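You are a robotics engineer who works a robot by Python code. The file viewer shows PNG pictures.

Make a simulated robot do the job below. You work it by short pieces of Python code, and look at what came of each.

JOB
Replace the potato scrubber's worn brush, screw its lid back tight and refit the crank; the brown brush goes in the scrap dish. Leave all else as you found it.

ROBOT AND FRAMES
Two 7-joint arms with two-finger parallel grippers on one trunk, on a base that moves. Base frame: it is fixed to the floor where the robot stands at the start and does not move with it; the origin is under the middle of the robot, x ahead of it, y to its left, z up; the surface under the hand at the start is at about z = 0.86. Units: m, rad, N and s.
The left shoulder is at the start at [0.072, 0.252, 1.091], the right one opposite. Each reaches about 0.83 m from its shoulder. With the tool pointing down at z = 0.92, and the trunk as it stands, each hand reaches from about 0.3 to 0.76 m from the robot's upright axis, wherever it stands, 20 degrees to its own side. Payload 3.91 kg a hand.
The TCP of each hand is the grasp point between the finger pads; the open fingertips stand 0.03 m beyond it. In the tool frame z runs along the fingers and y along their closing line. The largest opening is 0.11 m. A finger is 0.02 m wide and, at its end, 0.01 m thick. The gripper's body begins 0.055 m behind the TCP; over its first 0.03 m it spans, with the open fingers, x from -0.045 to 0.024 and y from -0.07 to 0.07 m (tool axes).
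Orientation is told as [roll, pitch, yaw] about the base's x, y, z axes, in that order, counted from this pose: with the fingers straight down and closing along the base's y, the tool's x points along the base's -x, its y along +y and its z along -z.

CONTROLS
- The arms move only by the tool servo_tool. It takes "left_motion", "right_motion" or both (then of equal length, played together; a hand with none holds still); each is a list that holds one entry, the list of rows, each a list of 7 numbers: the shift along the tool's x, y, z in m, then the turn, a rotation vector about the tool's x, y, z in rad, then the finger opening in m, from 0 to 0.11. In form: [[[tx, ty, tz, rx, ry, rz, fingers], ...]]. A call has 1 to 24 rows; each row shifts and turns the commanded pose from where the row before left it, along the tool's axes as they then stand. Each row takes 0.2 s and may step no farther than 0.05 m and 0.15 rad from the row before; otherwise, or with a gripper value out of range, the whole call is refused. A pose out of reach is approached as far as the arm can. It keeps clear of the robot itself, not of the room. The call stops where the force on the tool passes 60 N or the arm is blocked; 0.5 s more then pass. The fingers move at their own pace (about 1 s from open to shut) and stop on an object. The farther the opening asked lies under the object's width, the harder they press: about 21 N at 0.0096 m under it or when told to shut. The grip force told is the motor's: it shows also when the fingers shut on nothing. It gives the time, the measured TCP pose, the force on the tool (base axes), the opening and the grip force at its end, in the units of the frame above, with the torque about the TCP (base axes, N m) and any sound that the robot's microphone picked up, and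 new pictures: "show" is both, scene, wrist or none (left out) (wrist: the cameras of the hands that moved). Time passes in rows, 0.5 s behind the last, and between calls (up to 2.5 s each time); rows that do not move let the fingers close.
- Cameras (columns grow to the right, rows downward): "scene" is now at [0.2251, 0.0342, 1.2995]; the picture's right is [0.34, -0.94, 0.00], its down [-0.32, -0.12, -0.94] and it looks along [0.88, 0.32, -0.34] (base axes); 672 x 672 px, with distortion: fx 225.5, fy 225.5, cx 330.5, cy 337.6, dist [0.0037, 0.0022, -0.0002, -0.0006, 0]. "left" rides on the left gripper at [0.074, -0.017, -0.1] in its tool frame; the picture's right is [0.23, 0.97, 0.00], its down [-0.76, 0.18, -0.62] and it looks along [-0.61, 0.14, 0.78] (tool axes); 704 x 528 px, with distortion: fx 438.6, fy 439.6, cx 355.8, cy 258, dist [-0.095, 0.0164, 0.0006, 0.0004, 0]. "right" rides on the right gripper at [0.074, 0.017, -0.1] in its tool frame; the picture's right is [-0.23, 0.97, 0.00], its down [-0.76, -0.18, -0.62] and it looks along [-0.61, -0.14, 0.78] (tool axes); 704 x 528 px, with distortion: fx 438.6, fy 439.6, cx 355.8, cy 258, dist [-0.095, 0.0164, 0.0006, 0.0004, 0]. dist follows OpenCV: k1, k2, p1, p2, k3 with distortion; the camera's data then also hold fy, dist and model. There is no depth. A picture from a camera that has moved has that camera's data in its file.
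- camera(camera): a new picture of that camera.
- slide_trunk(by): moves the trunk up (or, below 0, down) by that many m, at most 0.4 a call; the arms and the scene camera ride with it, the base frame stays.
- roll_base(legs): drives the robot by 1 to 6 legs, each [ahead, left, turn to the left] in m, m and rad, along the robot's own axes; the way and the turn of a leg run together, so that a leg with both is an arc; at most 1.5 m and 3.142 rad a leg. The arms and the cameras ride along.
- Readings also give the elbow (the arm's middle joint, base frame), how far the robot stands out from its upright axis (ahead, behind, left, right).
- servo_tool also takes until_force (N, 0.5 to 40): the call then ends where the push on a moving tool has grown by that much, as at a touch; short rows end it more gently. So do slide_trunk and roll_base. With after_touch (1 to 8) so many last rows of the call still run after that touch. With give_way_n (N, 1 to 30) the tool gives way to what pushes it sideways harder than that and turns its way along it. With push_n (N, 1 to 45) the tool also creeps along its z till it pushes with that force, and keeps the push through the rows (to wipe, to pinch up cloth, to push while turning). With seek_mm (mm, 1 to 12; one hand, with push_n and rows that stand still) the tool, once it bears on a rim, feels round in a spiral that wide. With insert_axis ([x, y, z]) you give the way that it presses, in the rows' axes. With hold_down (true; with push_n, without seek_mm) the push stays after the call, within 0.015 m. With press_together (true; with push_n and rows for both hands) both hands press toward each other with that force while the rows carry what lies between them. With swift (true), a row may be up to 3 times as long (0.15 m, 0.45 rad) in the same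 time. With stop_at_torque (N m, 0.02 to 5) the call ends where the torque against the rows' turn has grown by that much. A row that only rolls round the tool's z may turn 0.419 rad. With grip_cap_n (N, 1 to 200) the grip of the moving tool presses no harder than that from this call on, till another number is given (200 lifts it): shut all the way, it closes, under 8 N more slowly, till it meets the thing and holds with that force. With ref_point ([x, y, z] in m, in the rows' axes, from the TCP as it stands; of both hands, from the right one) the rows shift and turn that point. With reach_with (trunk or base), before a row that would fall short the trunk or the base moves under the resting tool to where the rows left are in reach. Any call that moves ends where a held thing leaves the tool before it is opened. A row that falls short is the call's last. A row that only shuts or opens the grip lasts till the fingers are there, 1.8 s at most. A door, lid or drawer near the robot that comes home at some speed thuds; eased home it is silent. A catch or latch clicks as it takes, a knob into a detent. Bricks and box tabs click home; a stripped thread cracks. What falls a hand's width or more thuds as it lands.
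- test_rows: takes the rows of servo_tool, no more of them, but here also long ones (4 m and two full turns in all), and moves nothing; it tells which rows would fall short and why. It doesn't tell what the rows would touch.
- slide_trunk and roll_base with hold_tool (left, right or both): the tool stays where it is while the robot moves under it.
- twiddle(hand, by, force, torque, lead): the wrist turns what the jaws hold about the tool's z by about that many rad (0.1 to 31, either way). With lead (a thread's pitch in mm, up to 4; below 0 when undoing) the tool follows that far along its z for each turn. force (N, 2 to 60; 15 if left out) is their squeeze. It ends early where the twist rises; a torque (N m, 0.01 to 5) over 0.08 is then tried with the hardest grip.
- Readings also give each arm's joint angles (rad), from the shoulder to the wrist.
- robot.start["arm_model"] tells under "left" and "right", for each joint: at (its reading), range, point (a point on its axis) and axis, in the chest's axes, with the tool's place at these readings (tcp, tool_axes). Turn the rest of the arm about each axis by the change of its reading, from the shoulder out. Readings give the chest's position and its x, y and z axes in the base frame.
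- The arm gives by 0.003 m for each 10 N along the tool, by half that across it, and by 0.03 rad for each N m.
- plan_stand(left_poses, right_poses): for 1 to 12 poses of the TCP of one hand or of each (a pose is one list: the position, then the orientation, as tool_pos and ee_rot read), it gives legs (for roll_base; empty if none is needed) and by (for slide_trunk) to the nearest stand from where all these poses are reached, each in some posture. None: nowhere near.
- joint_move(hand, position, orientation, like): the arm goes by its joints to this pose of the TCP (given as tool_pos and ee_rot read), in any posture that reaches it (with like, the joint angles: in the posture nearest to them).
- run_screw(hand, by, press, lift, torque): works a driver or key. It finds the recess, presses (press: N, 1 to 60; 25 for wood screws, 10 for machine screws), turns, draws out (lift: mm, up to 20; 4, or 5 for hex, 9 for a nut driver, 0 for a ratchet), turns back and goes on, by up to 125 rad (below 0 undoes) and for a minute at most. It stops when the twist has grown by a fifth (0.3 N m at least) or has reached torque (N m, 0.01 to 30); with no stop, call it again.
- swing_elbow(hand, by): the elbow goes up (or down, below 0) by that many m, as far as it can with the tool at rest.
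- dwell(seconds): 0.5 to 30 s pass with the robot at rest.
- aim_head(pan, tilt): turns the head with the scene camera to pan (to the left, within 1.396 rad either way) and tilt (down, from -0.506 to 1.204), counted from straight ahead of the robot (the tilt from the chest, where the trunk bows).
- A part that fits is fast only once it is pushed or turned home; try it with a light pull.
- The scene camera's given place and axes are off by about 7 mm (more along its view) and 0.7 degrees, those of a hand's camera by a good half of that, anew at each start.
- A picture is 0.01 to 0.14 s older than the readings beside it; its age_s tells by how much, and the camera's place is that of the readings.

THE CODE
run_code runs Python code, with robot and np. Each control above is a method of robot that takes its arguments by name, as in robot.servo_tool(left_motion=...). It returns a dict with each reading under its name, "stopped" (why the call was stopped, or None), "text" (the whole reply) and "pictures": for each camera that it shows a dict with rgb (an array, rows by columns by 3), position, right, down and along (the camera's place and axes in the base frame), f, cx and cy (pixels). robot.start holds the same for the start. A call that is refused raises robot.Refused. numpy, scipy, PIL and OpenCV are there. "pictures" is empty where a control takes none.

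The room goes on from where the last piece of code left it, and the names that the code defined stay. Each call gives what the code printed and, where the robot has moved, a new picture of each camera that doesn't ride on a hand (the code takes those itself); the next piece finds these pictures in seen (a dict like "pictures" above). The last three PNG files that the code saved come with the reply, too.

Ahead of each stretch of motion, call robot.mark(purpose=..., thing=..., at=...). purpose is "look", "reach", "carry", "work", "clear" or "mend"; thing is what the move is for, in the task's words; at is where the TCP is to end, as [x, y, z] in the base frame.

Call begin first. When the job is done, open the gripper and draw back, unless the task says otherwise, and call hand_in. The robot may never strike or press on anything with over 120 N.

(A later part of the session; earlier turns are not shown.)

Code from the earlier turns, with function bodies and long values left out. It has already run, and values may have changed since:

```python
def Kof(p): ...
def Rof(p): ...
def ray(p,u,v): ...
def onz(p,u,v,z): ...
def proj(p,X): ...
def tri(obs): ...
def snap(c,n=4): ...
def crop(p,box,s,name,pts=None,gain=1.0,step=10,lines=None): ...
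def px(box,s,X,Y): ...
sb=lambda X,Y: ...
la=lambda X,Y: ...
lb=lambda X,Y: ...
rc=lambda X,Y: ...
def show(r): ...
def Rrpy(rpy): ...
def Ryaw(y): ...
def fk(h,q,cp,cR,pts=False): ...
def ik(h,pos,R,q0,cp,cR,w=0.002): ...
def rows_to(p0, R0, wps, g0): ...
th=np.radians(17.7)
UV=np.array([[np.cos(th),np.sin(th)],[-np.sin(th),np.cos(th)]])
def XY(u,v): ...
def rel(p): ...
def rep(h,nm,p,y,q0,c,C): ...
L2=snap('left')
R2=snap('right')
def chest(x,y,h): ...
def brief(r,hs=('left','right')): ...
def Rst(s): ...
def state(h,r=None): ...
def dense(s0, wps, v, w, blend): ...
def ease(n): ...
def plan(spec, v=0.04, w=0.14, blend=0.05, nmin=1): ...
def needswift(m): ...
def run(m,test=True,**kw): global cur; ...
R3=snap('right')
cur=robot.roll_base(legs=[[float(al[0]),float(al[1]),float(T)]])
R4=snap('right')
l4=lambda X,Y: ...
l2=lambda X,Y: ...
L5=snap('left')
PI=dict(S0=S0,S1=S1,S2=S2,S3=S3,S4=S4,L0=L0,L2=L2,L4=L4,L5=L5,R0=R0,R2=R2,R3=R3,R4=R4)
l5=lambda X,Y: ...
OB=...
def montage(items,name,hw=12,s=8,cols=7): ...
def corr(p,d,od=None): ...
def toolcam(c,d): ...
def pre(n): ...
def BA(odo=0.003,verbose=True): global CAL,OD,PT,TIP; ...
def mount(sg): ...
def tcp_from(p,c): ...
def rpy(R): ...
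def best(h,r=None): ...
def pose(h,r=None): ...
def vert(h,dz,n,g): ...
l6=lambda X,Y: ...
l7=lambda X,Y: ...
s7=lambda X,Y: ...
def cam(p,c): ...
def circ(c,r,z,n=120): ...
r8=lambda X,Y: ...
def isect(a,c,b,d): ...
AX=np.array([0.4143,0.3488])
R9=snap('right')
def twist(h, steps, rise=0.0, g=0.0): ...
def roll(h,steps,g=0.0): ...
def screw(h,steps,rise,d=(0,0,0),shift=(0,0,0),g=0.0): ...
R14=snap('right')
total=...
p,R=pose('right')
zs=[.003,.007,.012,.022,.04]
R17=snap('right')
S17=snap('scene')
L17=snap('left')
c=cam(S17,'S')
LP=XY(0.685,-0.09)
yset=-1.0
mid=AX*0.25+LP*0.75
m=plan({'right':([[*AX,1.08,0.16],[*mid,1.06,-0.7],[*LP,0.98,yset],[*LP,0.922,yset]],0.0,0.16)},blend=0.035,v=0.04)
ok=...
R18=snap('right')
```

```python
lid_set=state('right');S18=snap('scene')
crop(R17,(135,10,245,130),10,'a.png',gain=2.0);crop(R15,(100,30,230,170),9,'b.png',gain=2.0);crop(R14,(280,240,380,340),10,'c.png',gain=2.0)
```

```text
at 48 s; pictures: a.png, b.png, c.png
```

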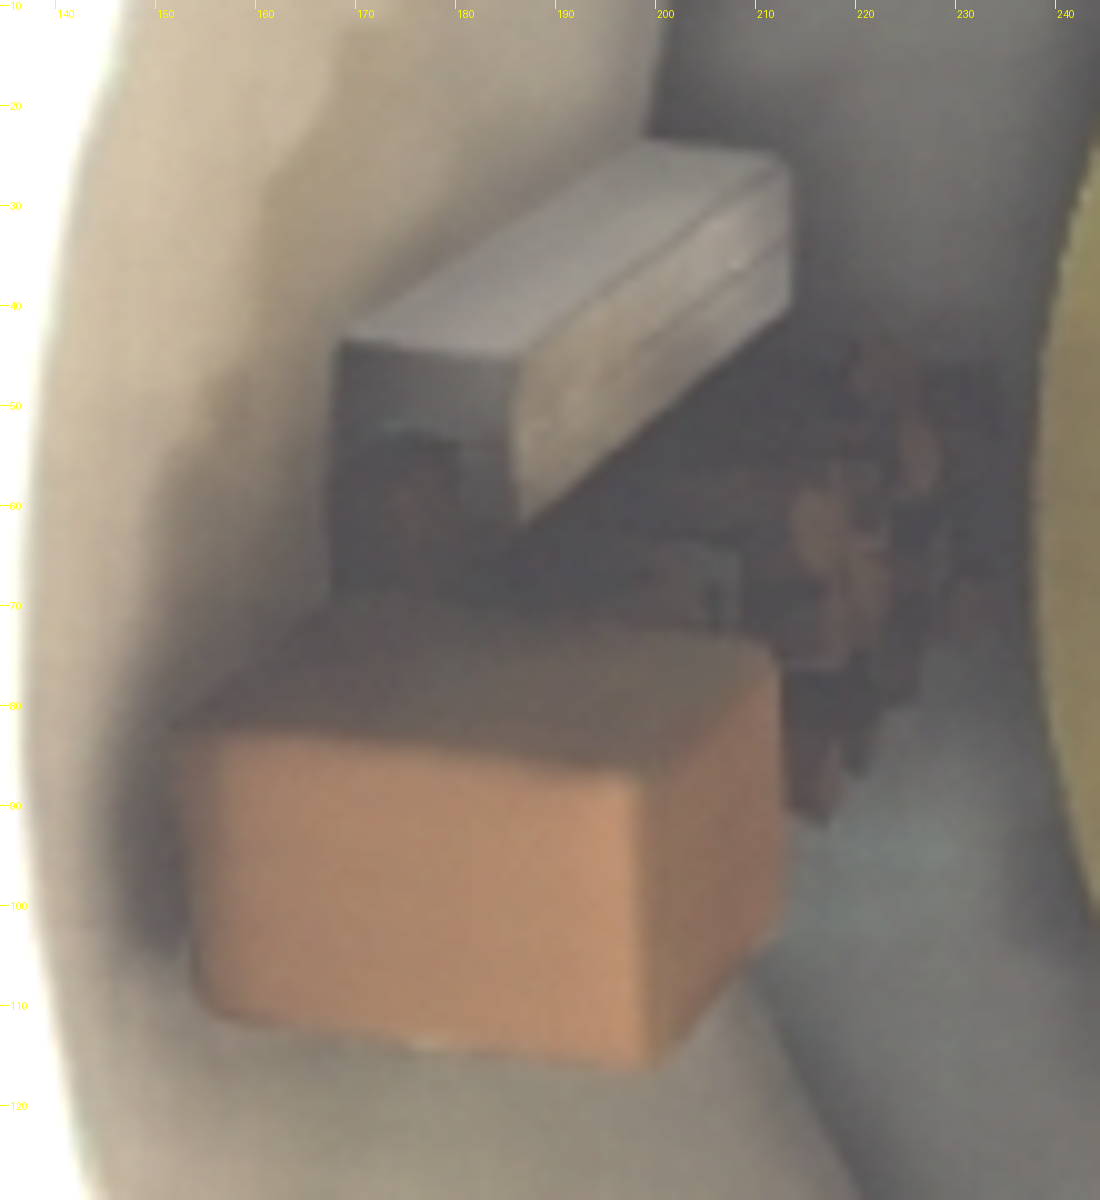

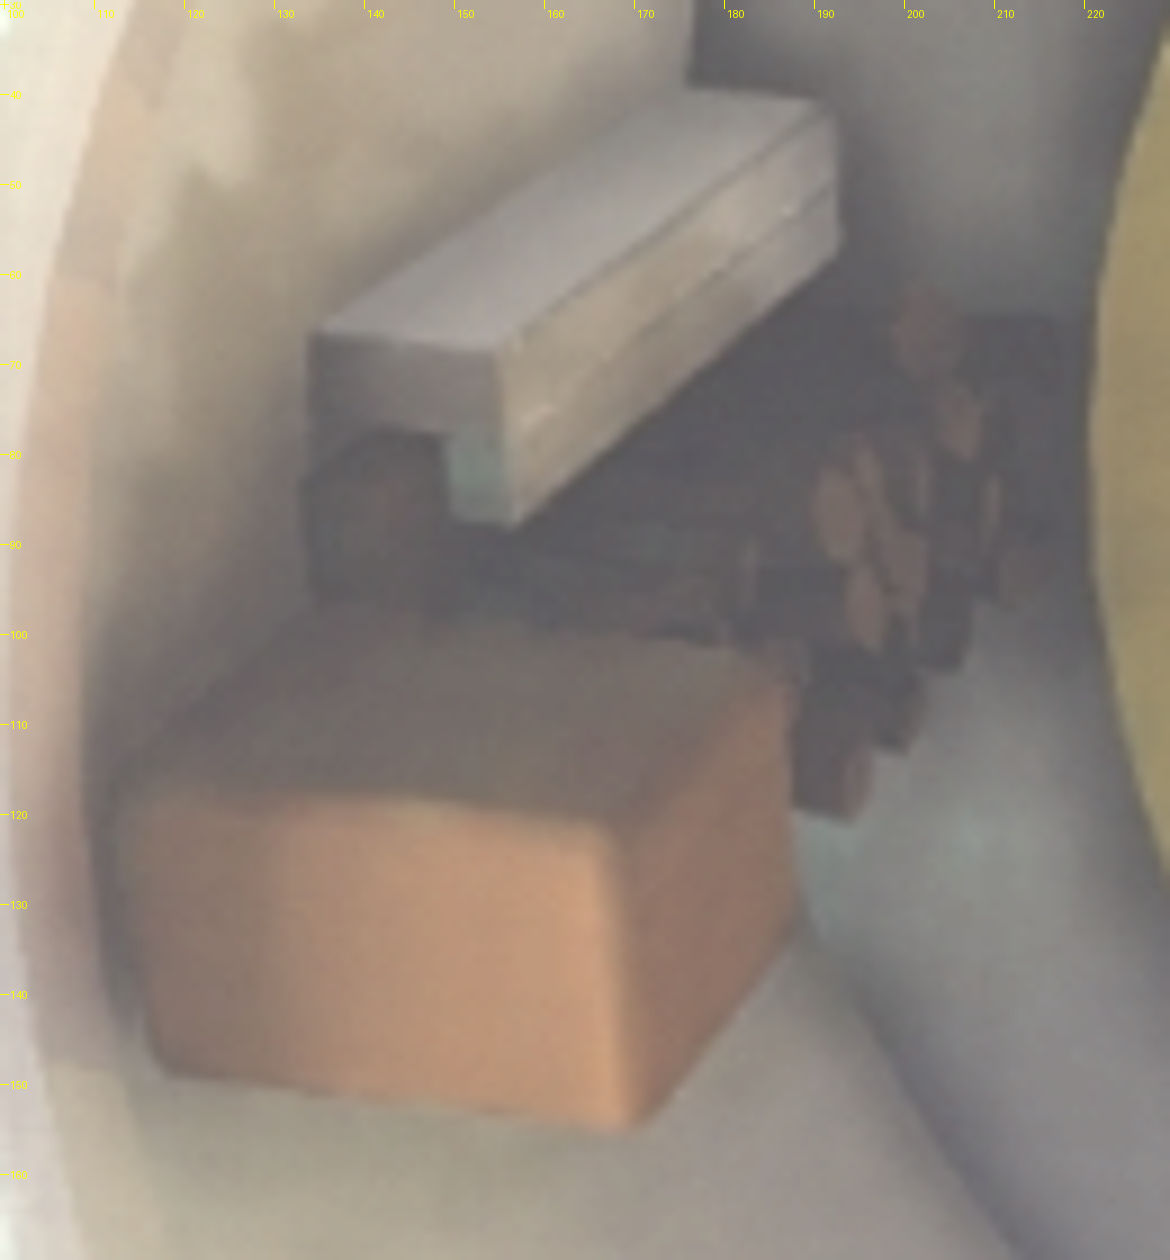

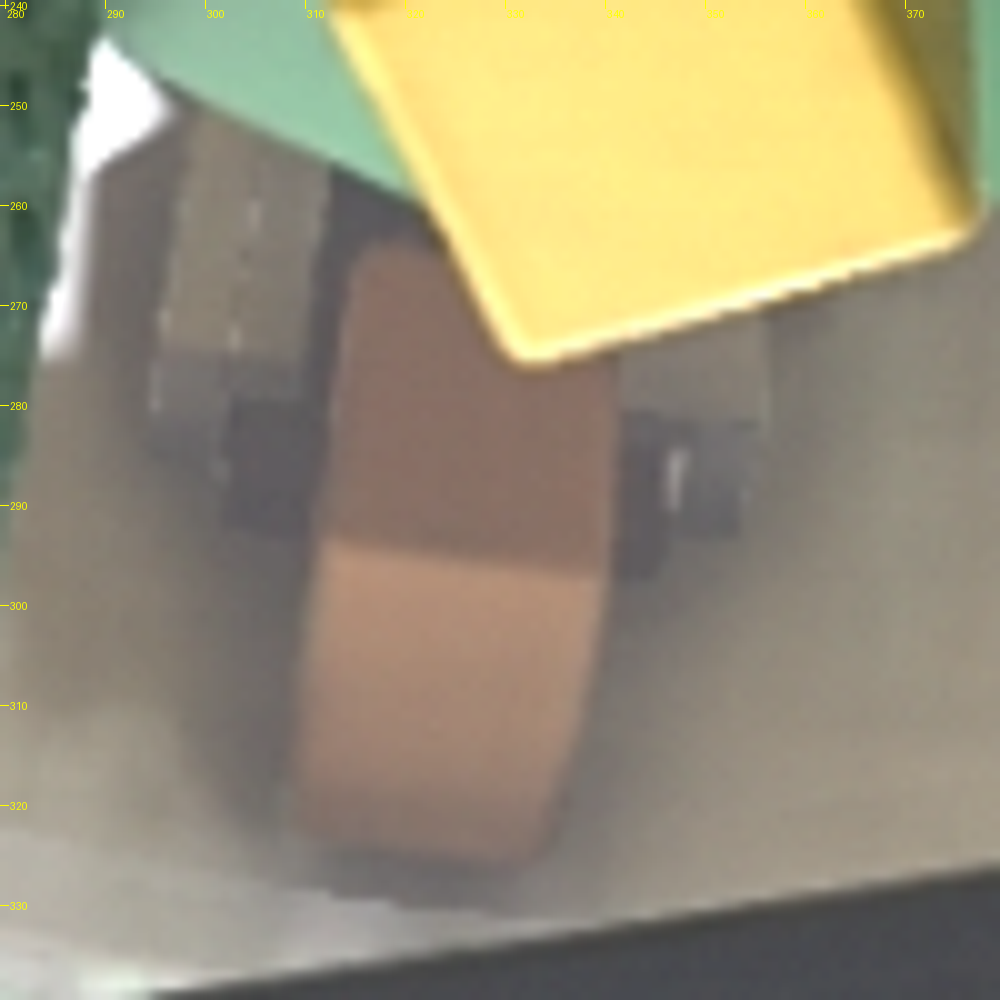

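```python
PI.update(R14=R14,R15=R15,R17=R17,R9=R9)
r17=lambda X,Y:px((135,10),10,X,Y);r15=lambda X,Y:px((100,30),9,X,Y);r14=lambda X,Y:px((280,240),10,X,Y)
OB['brIN']=dict(R17=r17(638,774),R15=r15(606,823),R14=r14(322,539),L0=la(443,240)[1:])
OB['brIF']=dict(R17=r17(650,1073),R15=r15(637,1135),R14=r14(613,575),L0=la(430,342)[1:])
OB['brOF']=dict(R17=r17(195,1018),R15=r15(150,1073),R14=r14(540,870))
OB['brON']=dict(R17=r17(165,728),R15=r15(105,782),R14=r14(290,835))
OB['brINb']=dict(R17=r17(780,642),R15=r15(786,652),R14=r14(355,238),L0=la(527,203)[1:])
OB['railNo']=dict(R17=r17(514,357),R15=r15(497,350),R14=r14(157,342))
OB['railNi']=dict(R17=r17(518,531),R15=r15(510,531),R14=r14(303,358),L0=la(438,128)[1:])
OB['shaft']['R14']=isect((311.7,243.3),(379,263.3),(359,230),(331,276.6))
OB['shaft']['R9']=isect((322,230.5),(370,277),(379,236.5),(318,271))
BA(0.001,False)
print(PT['shaft'])
AB=np.radians(17.45-120);er=np.array([np.cos(AB),np.sin(AB),0]);et=np.array([-np.sin(AB),np.cos(AB),0])
def rtz(X): d=np.array(X)-np.r_[AX,0];return np.array([d@er,d@et,d[2]])
AX=PT['shaft'][:2].copy()
for k in ['brIN','brIF','brOF','brON','brINb','railNo','railNi']: print(k,PT[k],rtz(PT[k]))
print(np.degrees(np.arctan2(*(PT['boltL']-PT['boltR'])[1::-1])))
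c=cam(R17,'R');crop(R17,(100,0,620,320),3,'a.png',lines=[proj(c,circ(AX,.089,.966)),proj(c,circ(AX,.093,.966))])
```

```text
cost 141.0 {'L': array([ 0.0032, -0.0004,  0.006 , -0.0056, -0.0005,  0.0084]), 'R': array([ 0.0031,  0.0008, -0.0013, -0.0081, -0.0024, -0.0016]), 'S': array([-0.0002, -0.0064,  0.0044, -0.0059,  0.0022, -0.0051])} od [-0.0005  0.0006 -0.0003] tip [-0.0004  0.001  -0.0001 -0.0001]
[0.4136 0.3486 1.0086]
brIN [0.3927 0.2838 0.9556] [ 0.0677 -0.0064  0.9556]
brIF [0.4061 0.2807 0.9554] [0.0679 0.0075 0.9554]
brOF [0.4013 0.2607 0.9558] [0.0885 0.0071 0.9558]
brON [0.3888 0.2633 0.9553] [ 0.0886 -0.0057  0.9553]
brINb [0.3929 0.2847 0.9348] [ 0.0669 -0.0063  0.9348]
railNo [0.3803 0.2725 0.928 ] [ 0.0814 -0.016   0.928 ]
railNi [0.3882 0.2705 0.9278] [ 0.0817 -0.0078  0.9278]
107.37021211890709
at 48 s; pictures: a.png
```

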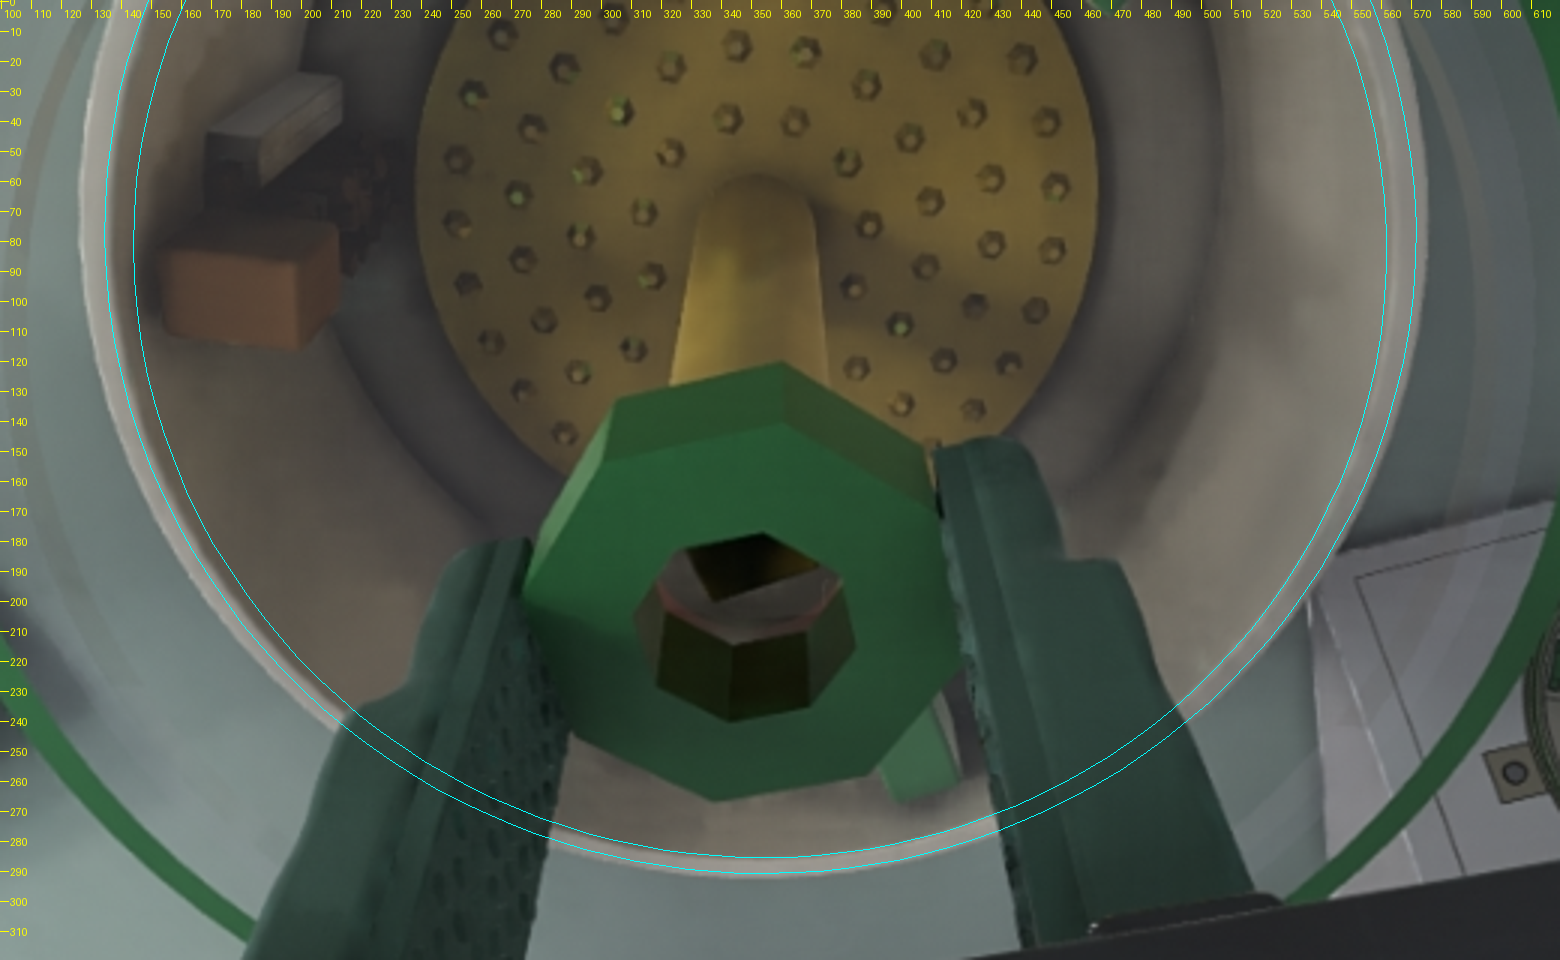

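```python
GB=np.r_[AX,0]+0.0745*er+0.0004*et;GB[2]=0.9675;print(GB)
robot.mark(purpose='clear',thing='lid',at=[*lid_set[:2],0.95])
ok=run({'right_motion':[[[0,0,0,0,0,0,0.06]]]},test=False)
R19=snap('right')
robot.mark(purpose='reach',thing='brown brush',at=GB.tolist())
q=lid_set[:2]*.7+GB[:2]*.3
m=plan({'right':([[*lid_set[:2],0.96,yset],[*q,1.05,-1.25],[*GB[:2],1.05,AB],[*GB[:2],1.006,AB]],lambda f:0.06 if f<.22 else 0.026,yset)},blend=0.035)
ok=run(m);print(rtz(state('right')[:3]),state('right'))
R20=snap('right')
c=cam(R20,'R')
def box_rt(r0,r1,t0,t1,z): return np.array([np.r_[AX,z]+r*er+t*et for r,t in [(r0,t0),(r1,t0),(r1,t1),(r0,t1),(r0,t0)]])
crop(R20,(250,70,450,270),6,'a.png',gain=1.6,lines=[proj(c,box_rt(.0675,.0895,-.0066,.0074,.9555))])
```

```text
[0.3978 0.2758 0.9675]
t 48.1 stopped: None
  right [0.6803, 0.1227, 0.904] [0.003, 0.001, -1.003] F [0.8, 0.1, -0.1] T [0.0, 0.02, 0.03] w 0.0603 g 0.0 q [2.016, 1.117, -1.953, 1.634, -1.559, 1.251, -1.033] elb v -0.278
  > left_mean force: [-0.08, -0.09, -0.41]
  > right_mean force: [-0.52, 0.07, -0.35]
  > right joints allow a turn about the tool's z of: [4.014, -1.92]
t 51.2 stopped: None
  right [0.3974, 0.2743, 1.0063] [0.0, -0.004, -1.783] F [-0.9, -0.2, -0.1] T [-0.03, 0.01, 0.01] w 0.0263 g 0.1 q [2.238, 0.682, -1.857, 2.307, -1.461, 1.351, 0.819] elb v -0.155
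  > right joints allow a turn about the tool's z of: [2.443, -3.84]
[ 0.0763 -0.0003  1.0051] [ 0.3967  0.2741  1.0051 -1.7834 -0.004   0.0004]
at 51 s; pictures: scene, a.png
```

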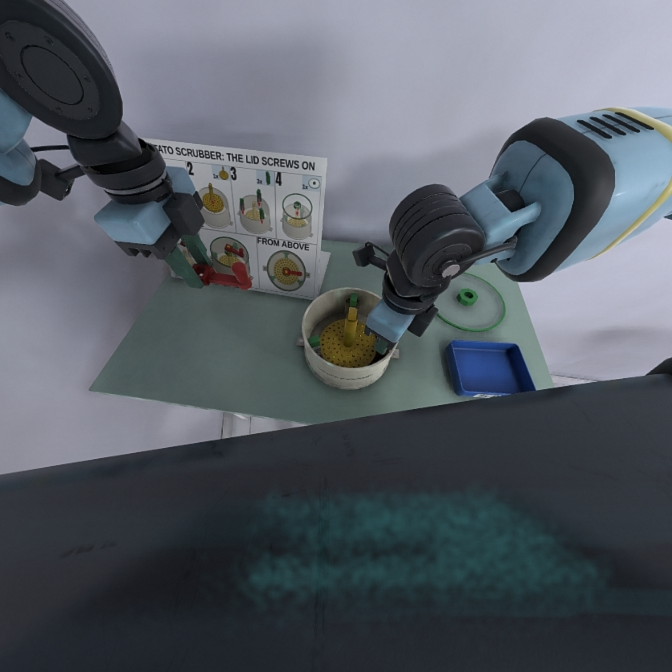

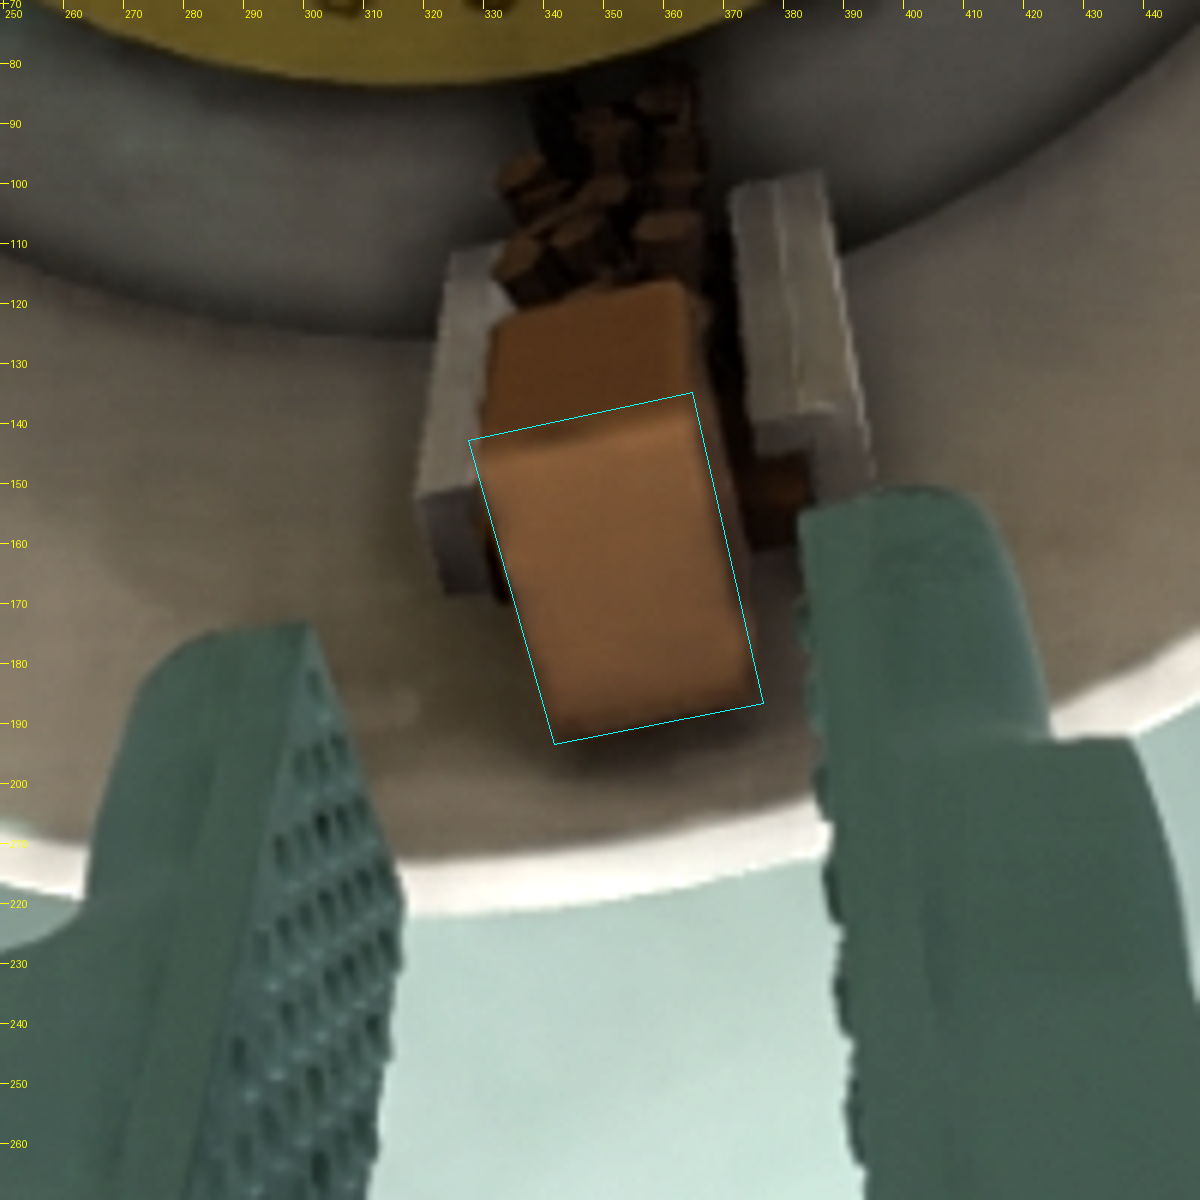

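```python
m=plan({'right':([[*GB[:2],0.995,AB],[*GB,AB]],0.026,AB)},v=0.014,blend=0.004)
m['right_motion'][0].append([0,0,0,0,0,0,0.0])
ok=run(m);br_grip=state('right');print(rtz(br_grip[:3]),br_grip);c21=cur
R21=snap('right')
crop(R21,(250,100,450,300),6,'a.png',gain=1.6)
if ok and not cur['stopped'] and 0.011<cur['right_gripper_width']<0.016 and np.linalg.norm(cur['right_contact_force'])<7:
    robot.mark(purpose='work',thing='brown brush',at=[*GB[:2],1.04])
    ok=run(vert('right',0.072,15,0.0),until_force=20)
    br_up=state('right');print(rtz(br_up[:3]),br_up);c22=cur
    R22=snap('right');crop(R22,(250,50,450,300),5,'b.png',gain=1.6)
```

```text
t 52.9 stopped: None
  right [0.3996, 0.2777, 0.9676] [0.0, -0.003, -1.793] F [-0.8, 0.6, -0.3] T [0.0, 0.03, 0.01] w 0.013 g 21.2 q [2.157, 0.665, -1.906, 2.292, -1.573, 1.311, 0.845] elb v -0.148
  > right joints allow a turn about the tool's z of: [2.094, -3.84]
[0.0726 0.0011 0.9672] [ 0.3989  0.2774  0.9672 -1.7915 -0.0027  0.0006]
t 56.3 stopped: None
  right [0.3985, 0.2771, 1.0399] [0.0, -0.001, -1.793] F [-0.4, 0.5, 0.6] T [0.03, -0.02, 0.01] w 0.0129 g 21.2 q [2.292, 0.689, -1.796, 2.288, -1.363, 1.4, 0.799] elb v -0.158
  > right joints allow a turn about the tool's z of: [2.269, -3.84]
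[0.0733 0.0012 1.0386] [ 0.3988  0.2767  1.0386 -1.7921 -0.002   0.0007]
at 56 s; pictures: scene, a.png, b.png
```

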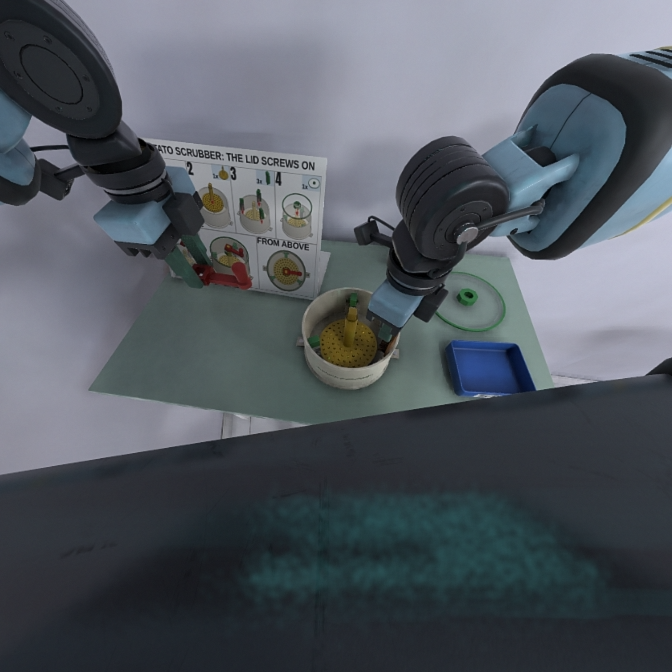

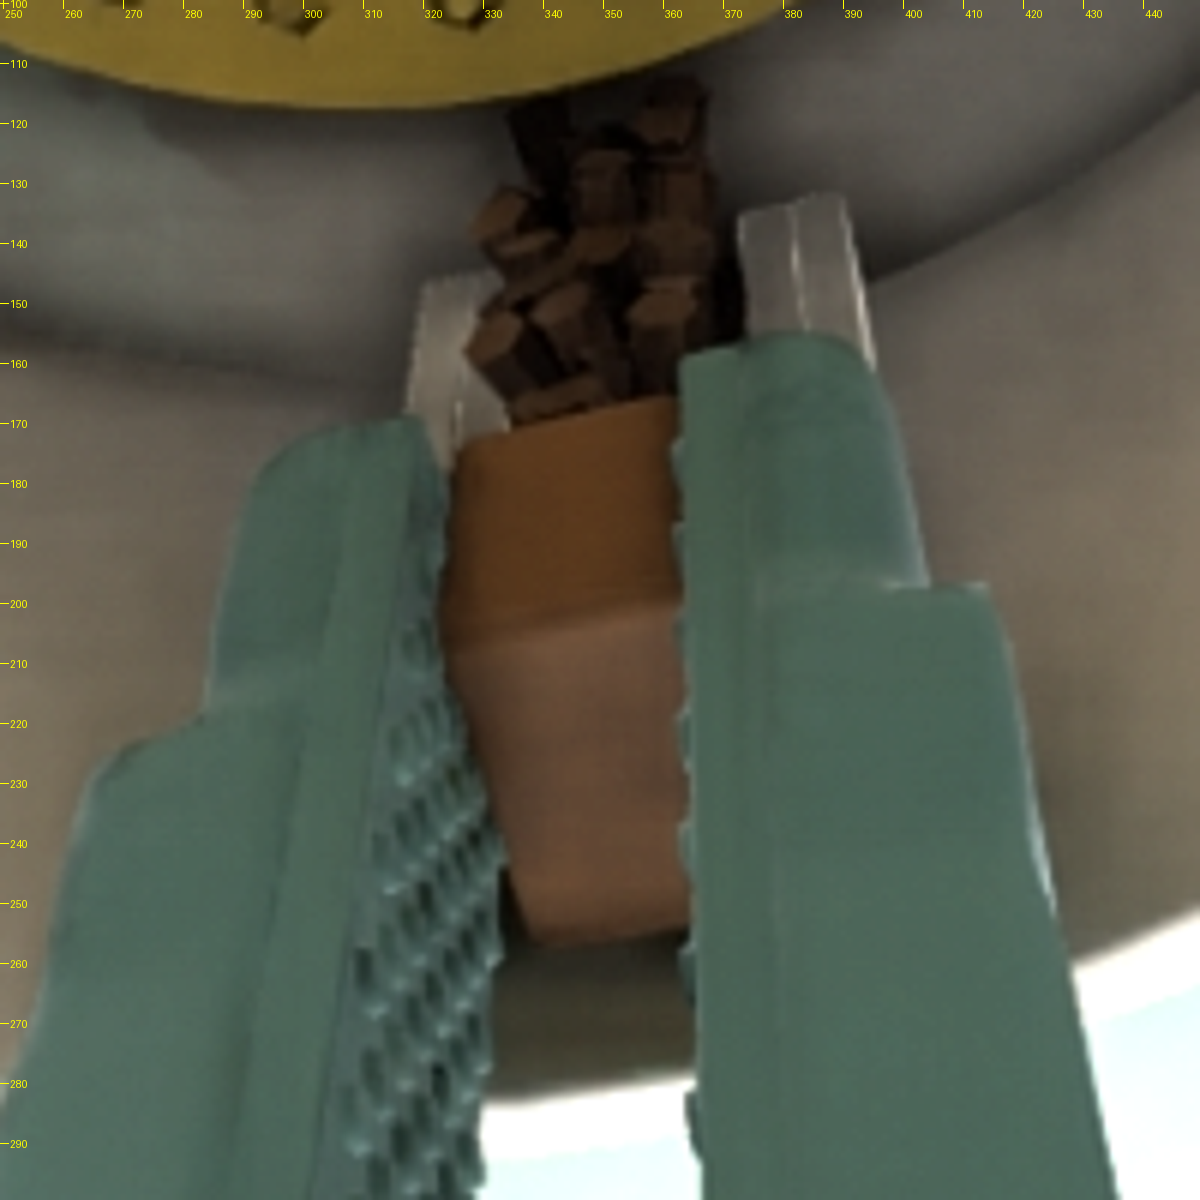

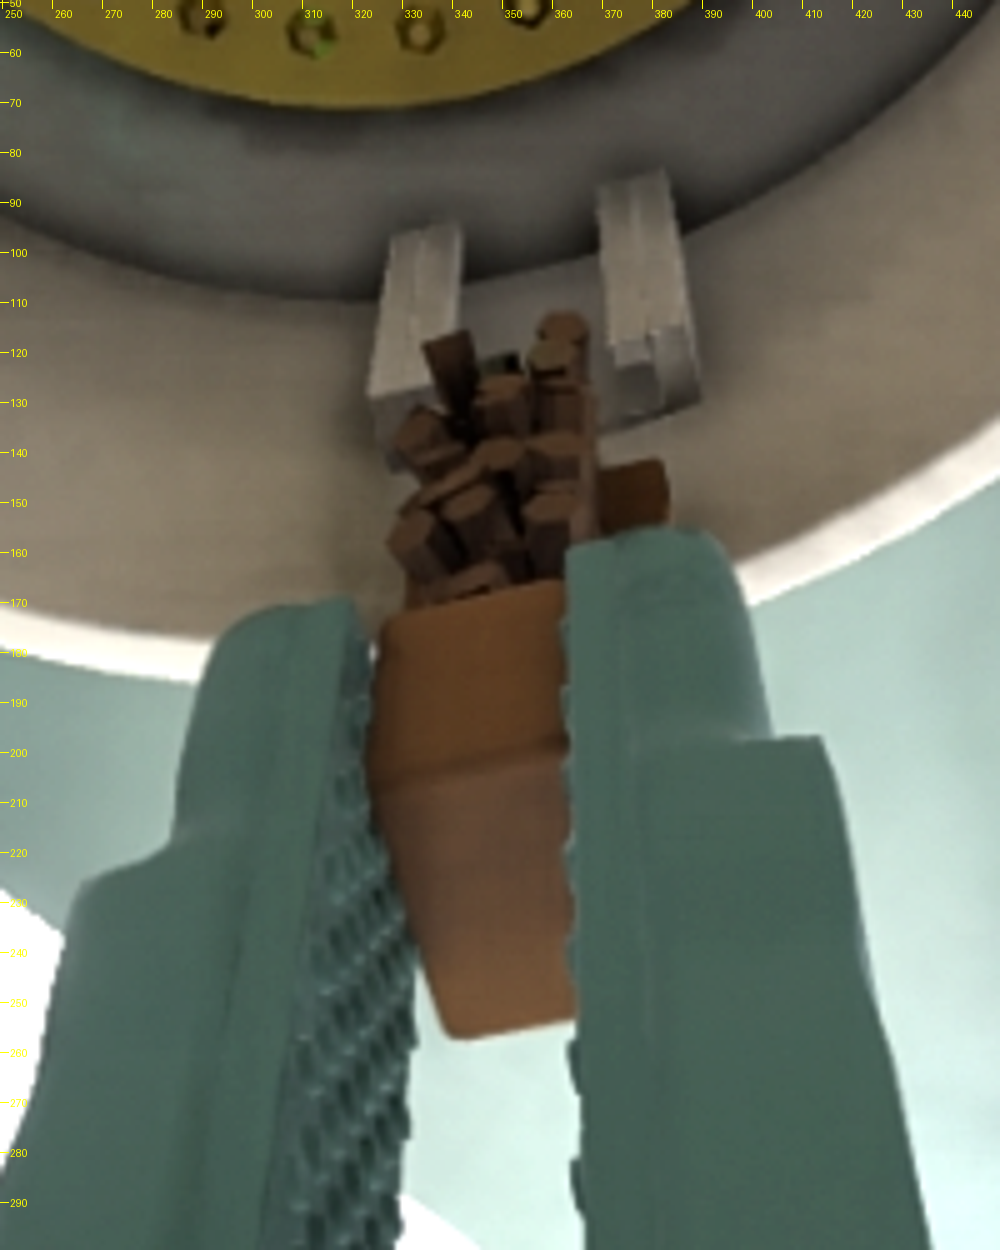

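```python
crop(L5,(595,225,704,365),8,'a.png',gain=1.4);crop(L2,(175,255,250,340),12,'b.png',gain=1.1);crop(S18,(380,228,425,278),20,'c.png',step=5)
r4=lambda X,Y:px((0,35),10,X,Y)
for z in [0.93,0.94,0.95]:
    print([onz(cam(R4,'R'),*r4(*p),z) for p in [(168,848),(356,932),(322,1175),(128,1087)]])
print([onz(cam(R4,'R'),*r4(*p),0.885) for p in [(523,494),(868,663),(803,931)]],PT['holdNR'],PT['holdFR'],PT['holdNL'])
o,d=ray(cam(R17,'R'),*r17(785,160));a=rtz(o);b=rtz(o+d)-a;print('rail bottom',a+b*(0.0815-a[0])/b[0])
```

```text
[array([0.7608, 0.3198, 0.93  ]), array([0.7471, 0.319 , 0.93  ]), array([0.7463, 0.3412, 0.93  ]), array([0.761 , 0.3417, 0.93  ])]
[array([0.7558, 0.3119, 0.94  ]), array([0.7425, 0.3112, 0.94  ]), array([0.7417, 0.3326, 0.94  ]), array([0.756 , 0.3332, 0.94  ])]
[array([0.7507, 0.3041, 0.95  ]), array([0.7379, 0.3034, 0.95  ]), array([0.7372, 0.3241, 0.95  ]), array([0.7509, 0.3246, 0.95  ])]
[array([0.7618, 0.3077, 0.885 ]), array([0.7337, 0.3068, 0.885 ]), array([0.7332, 0.3331, 0.885 ])] [0.7168 0.2897 0.885 ] [0.7801 0.2907 0.8848] [0.715  0.3531 0.8849]
rail bottom [ 0.0815 -0.0171  0.8848]
at 56 s; pictures: a.png, b.png, c.png
```

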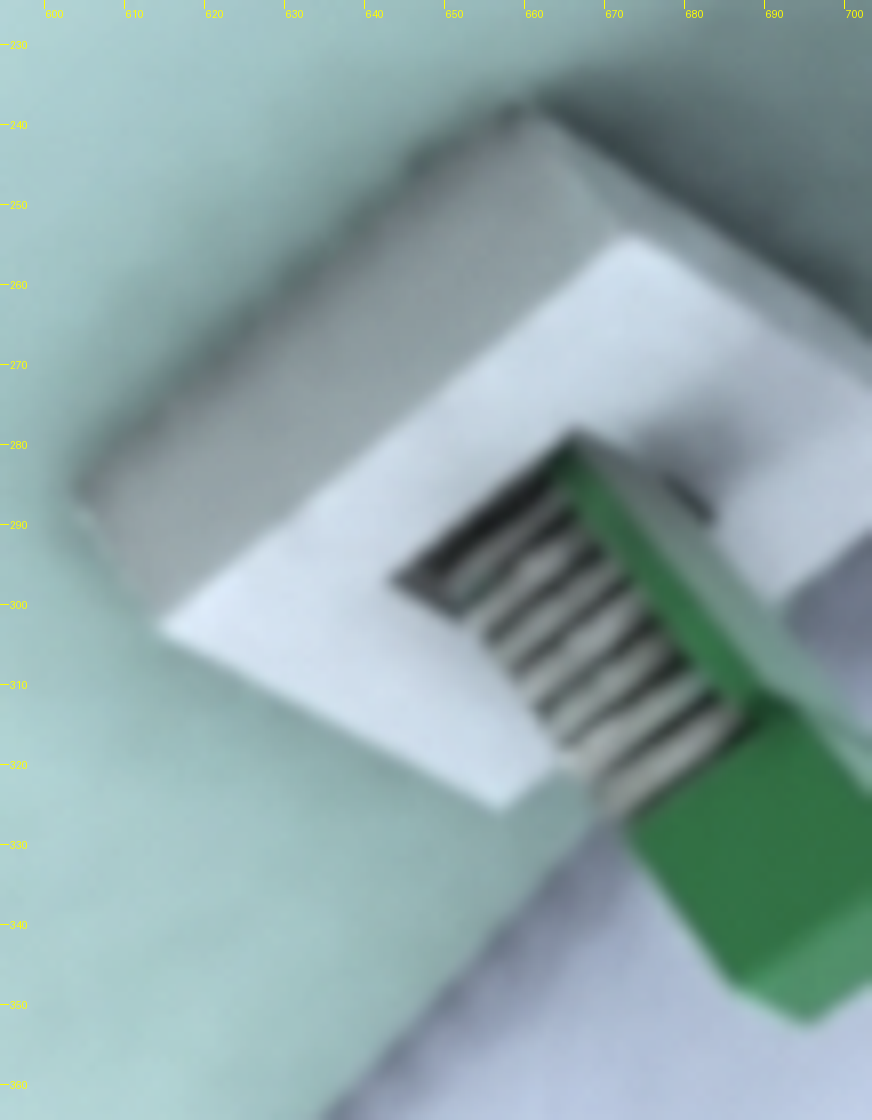

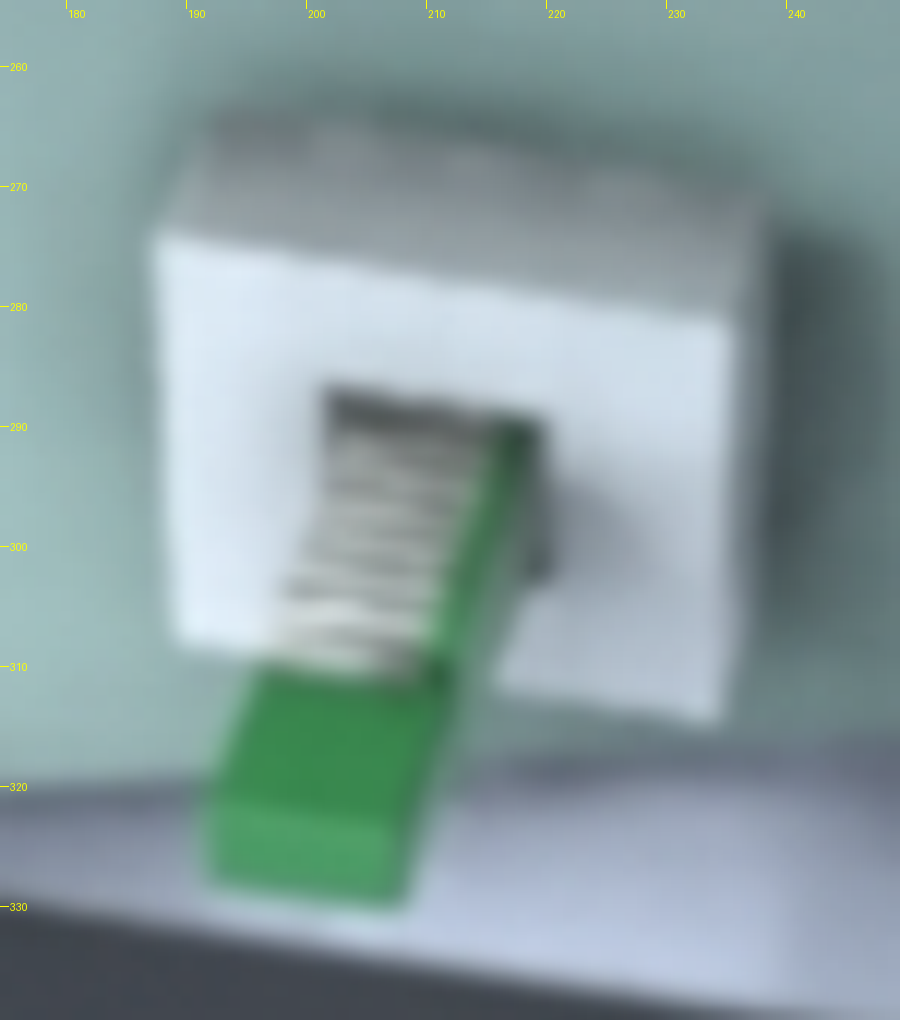

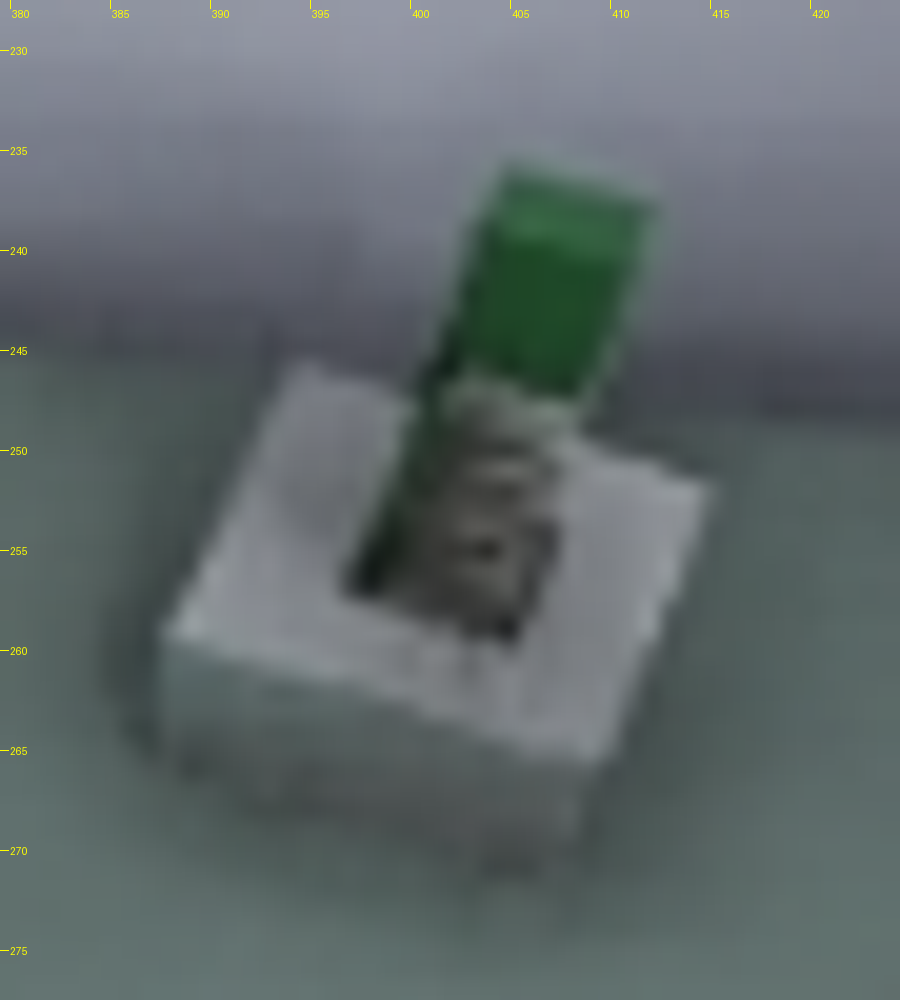

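```python
ud=UV[0];yd=th-np.pi/2
DP=np.r_[XY(0.49,-0.132),0.928]
m=plan({'right':([[*br_up[:2],1.085,AB],[*XY(0.47,-0.01),1.07,-1.5,*(ud*.42)],[*DP[:2],0.975,yd,*(ud*1.05)],[*DP,yd,*(ud*1.05)]],0.0,AB)},blend=0.02,v=0.035)
robot.mark(purpose='carry',thing='brown brush',at=DP.tolist())
ok=run(m);print(state('right'))
R23=snap('right');S23=snap('scene')
crop(R23,(0,0,704,400),2,'a.png',gain=1.2,step=50);crop(S23,(430,310,570,410),8,'b.png',gain=1.3)
```

```text
t 59.6 stopped: None
  right [0.5059, 0.0213, 0.9288] [-0.001, 1.049, -1.266] F [-0.8, 0.2, -0.3] T [-0.01, 0.0, 0.0] w 0.0129 g 20.9 q [2.244, 1.96, -2.276, 1.977, -0.703, 1.063, -1.696] elb v -0.384
  > right joints allow a turn about the tool's z of: [5.061, -1.571]
[ 0.5061  0.0222  0.9286 -1.2667  1.0017  0.3148]
at 60 s; pictures: scene, a.png, b.png
```

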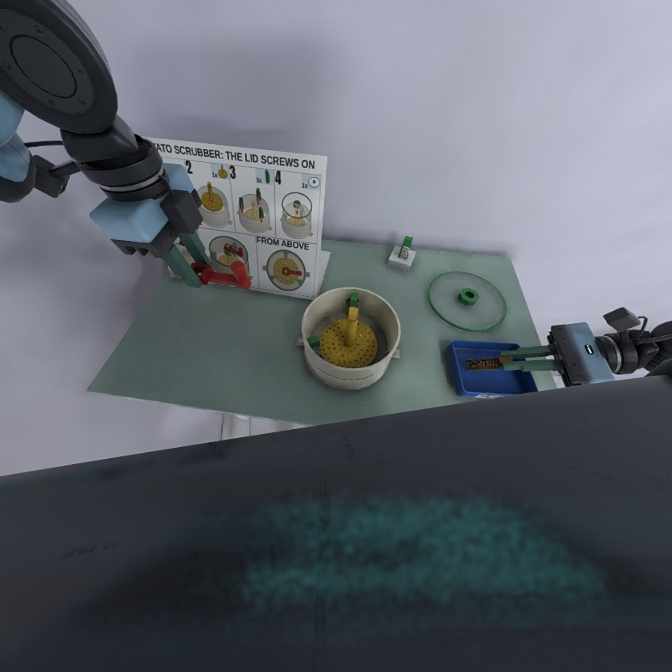

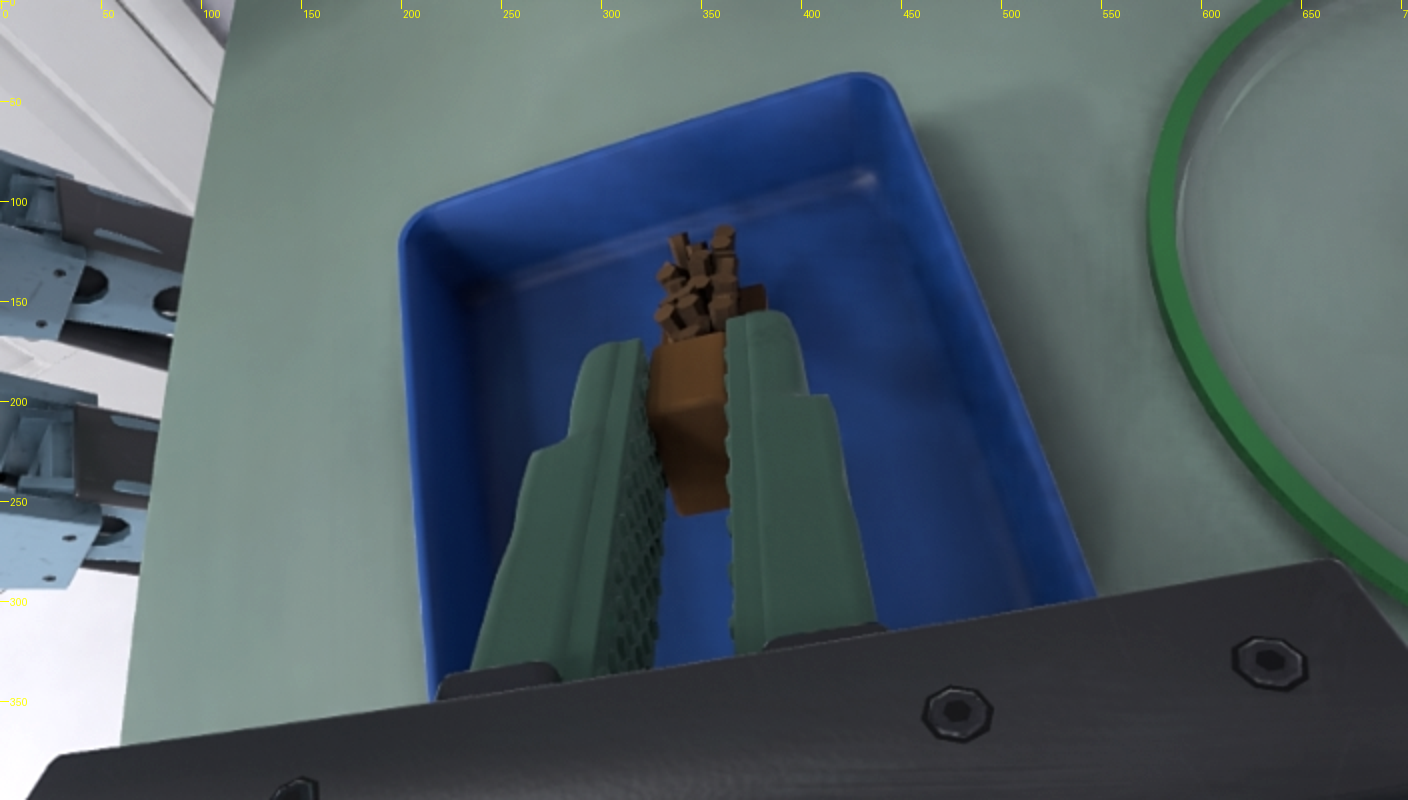

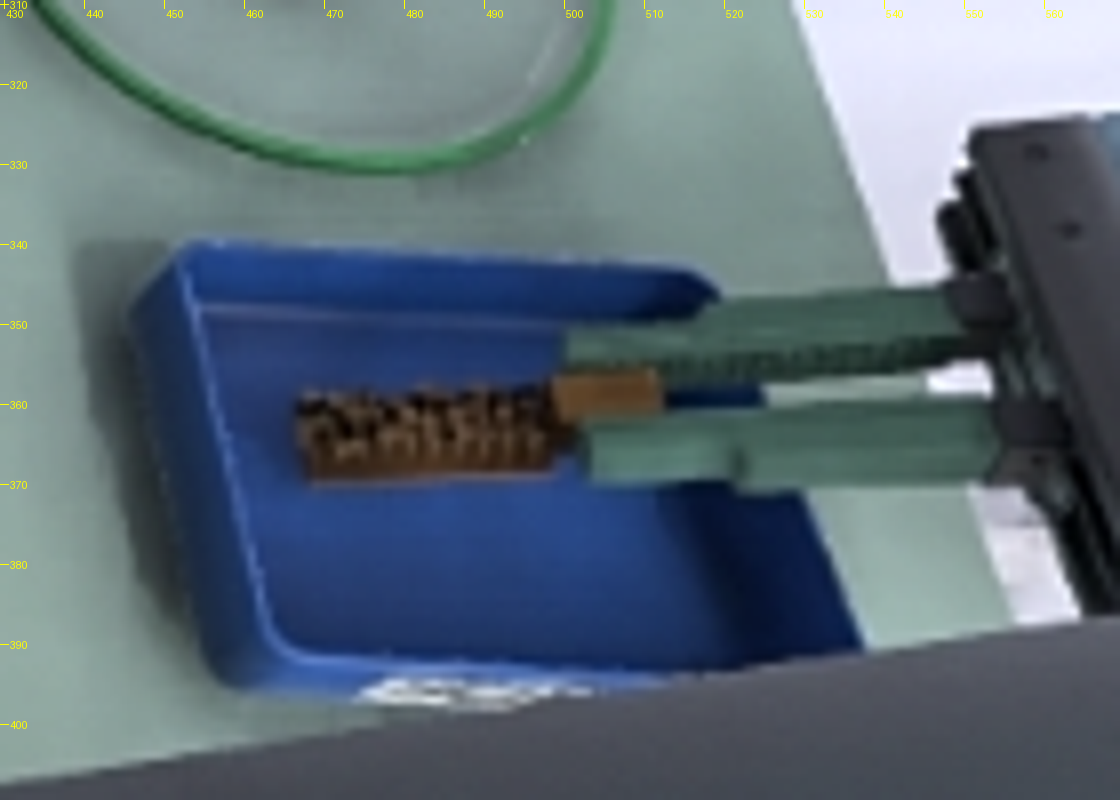

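```python
robot.mark(purpose='clear',thing='brown brush',at=DP.tolist())
ok=run({'right_motion':[[[0,0,0,0,0,0,0.034]]]},test=False)
R24=snap('right');crop(R24,(0,0,704,400),2,'a.png',gain=1.2,step=50)
print(cur['chest position'],cur['left_tool_pos'])
crop(R3,(80,0,260,170),6,'b.png');crop(R2,(190,160,340,270),7,'c.png')
print('floor edge of skirting',[UV@onz(cam(R3,'R'),u,v,0)[:2] for u,v in [(123,0),(155,50),(190,108)]],[UV@onz(cam(R2,'R'),u,v,0)[:2] for u,v in [(215,236),(308,184)]])
print('spare uv',UV@np.array([0.748,0.3205]))
```

```text
t 60.1 stopped: None
  right [0.5059, 0.0213, 0.9287] [0.0, 1.05, -1.259] F [0.0, -0.6, -0.6] T [-0.01, 0.01, 0.01] w 0.034 g 0.0 q [2.246, 1.955, -2.278, 1.974, -0.702, 1.07, -1.702] elb v -0.38
  > left_mean force: [0.1, -0.15, -0.6]
  > right_mean force: [-0.22, 0.0, -0.06]
  > right joints allow a turn about the tool's z of: [5.061, -1.571]
[0.0623, 0.2148, 1.1918] [0.3276, 0.583, 1.1]
floor edge of skirting [array([ 0.8997, -0.5639]), array([ 0.8895, -0.4275]), array([ 0.883 , -0.2533])] [array([ 0.8952, -1.0583]), array([ 0.8941, -0.5959])]
spare uv [0.81   0.0779]
at 60 s; pictures: scene, a.png, b.png, c.png
```

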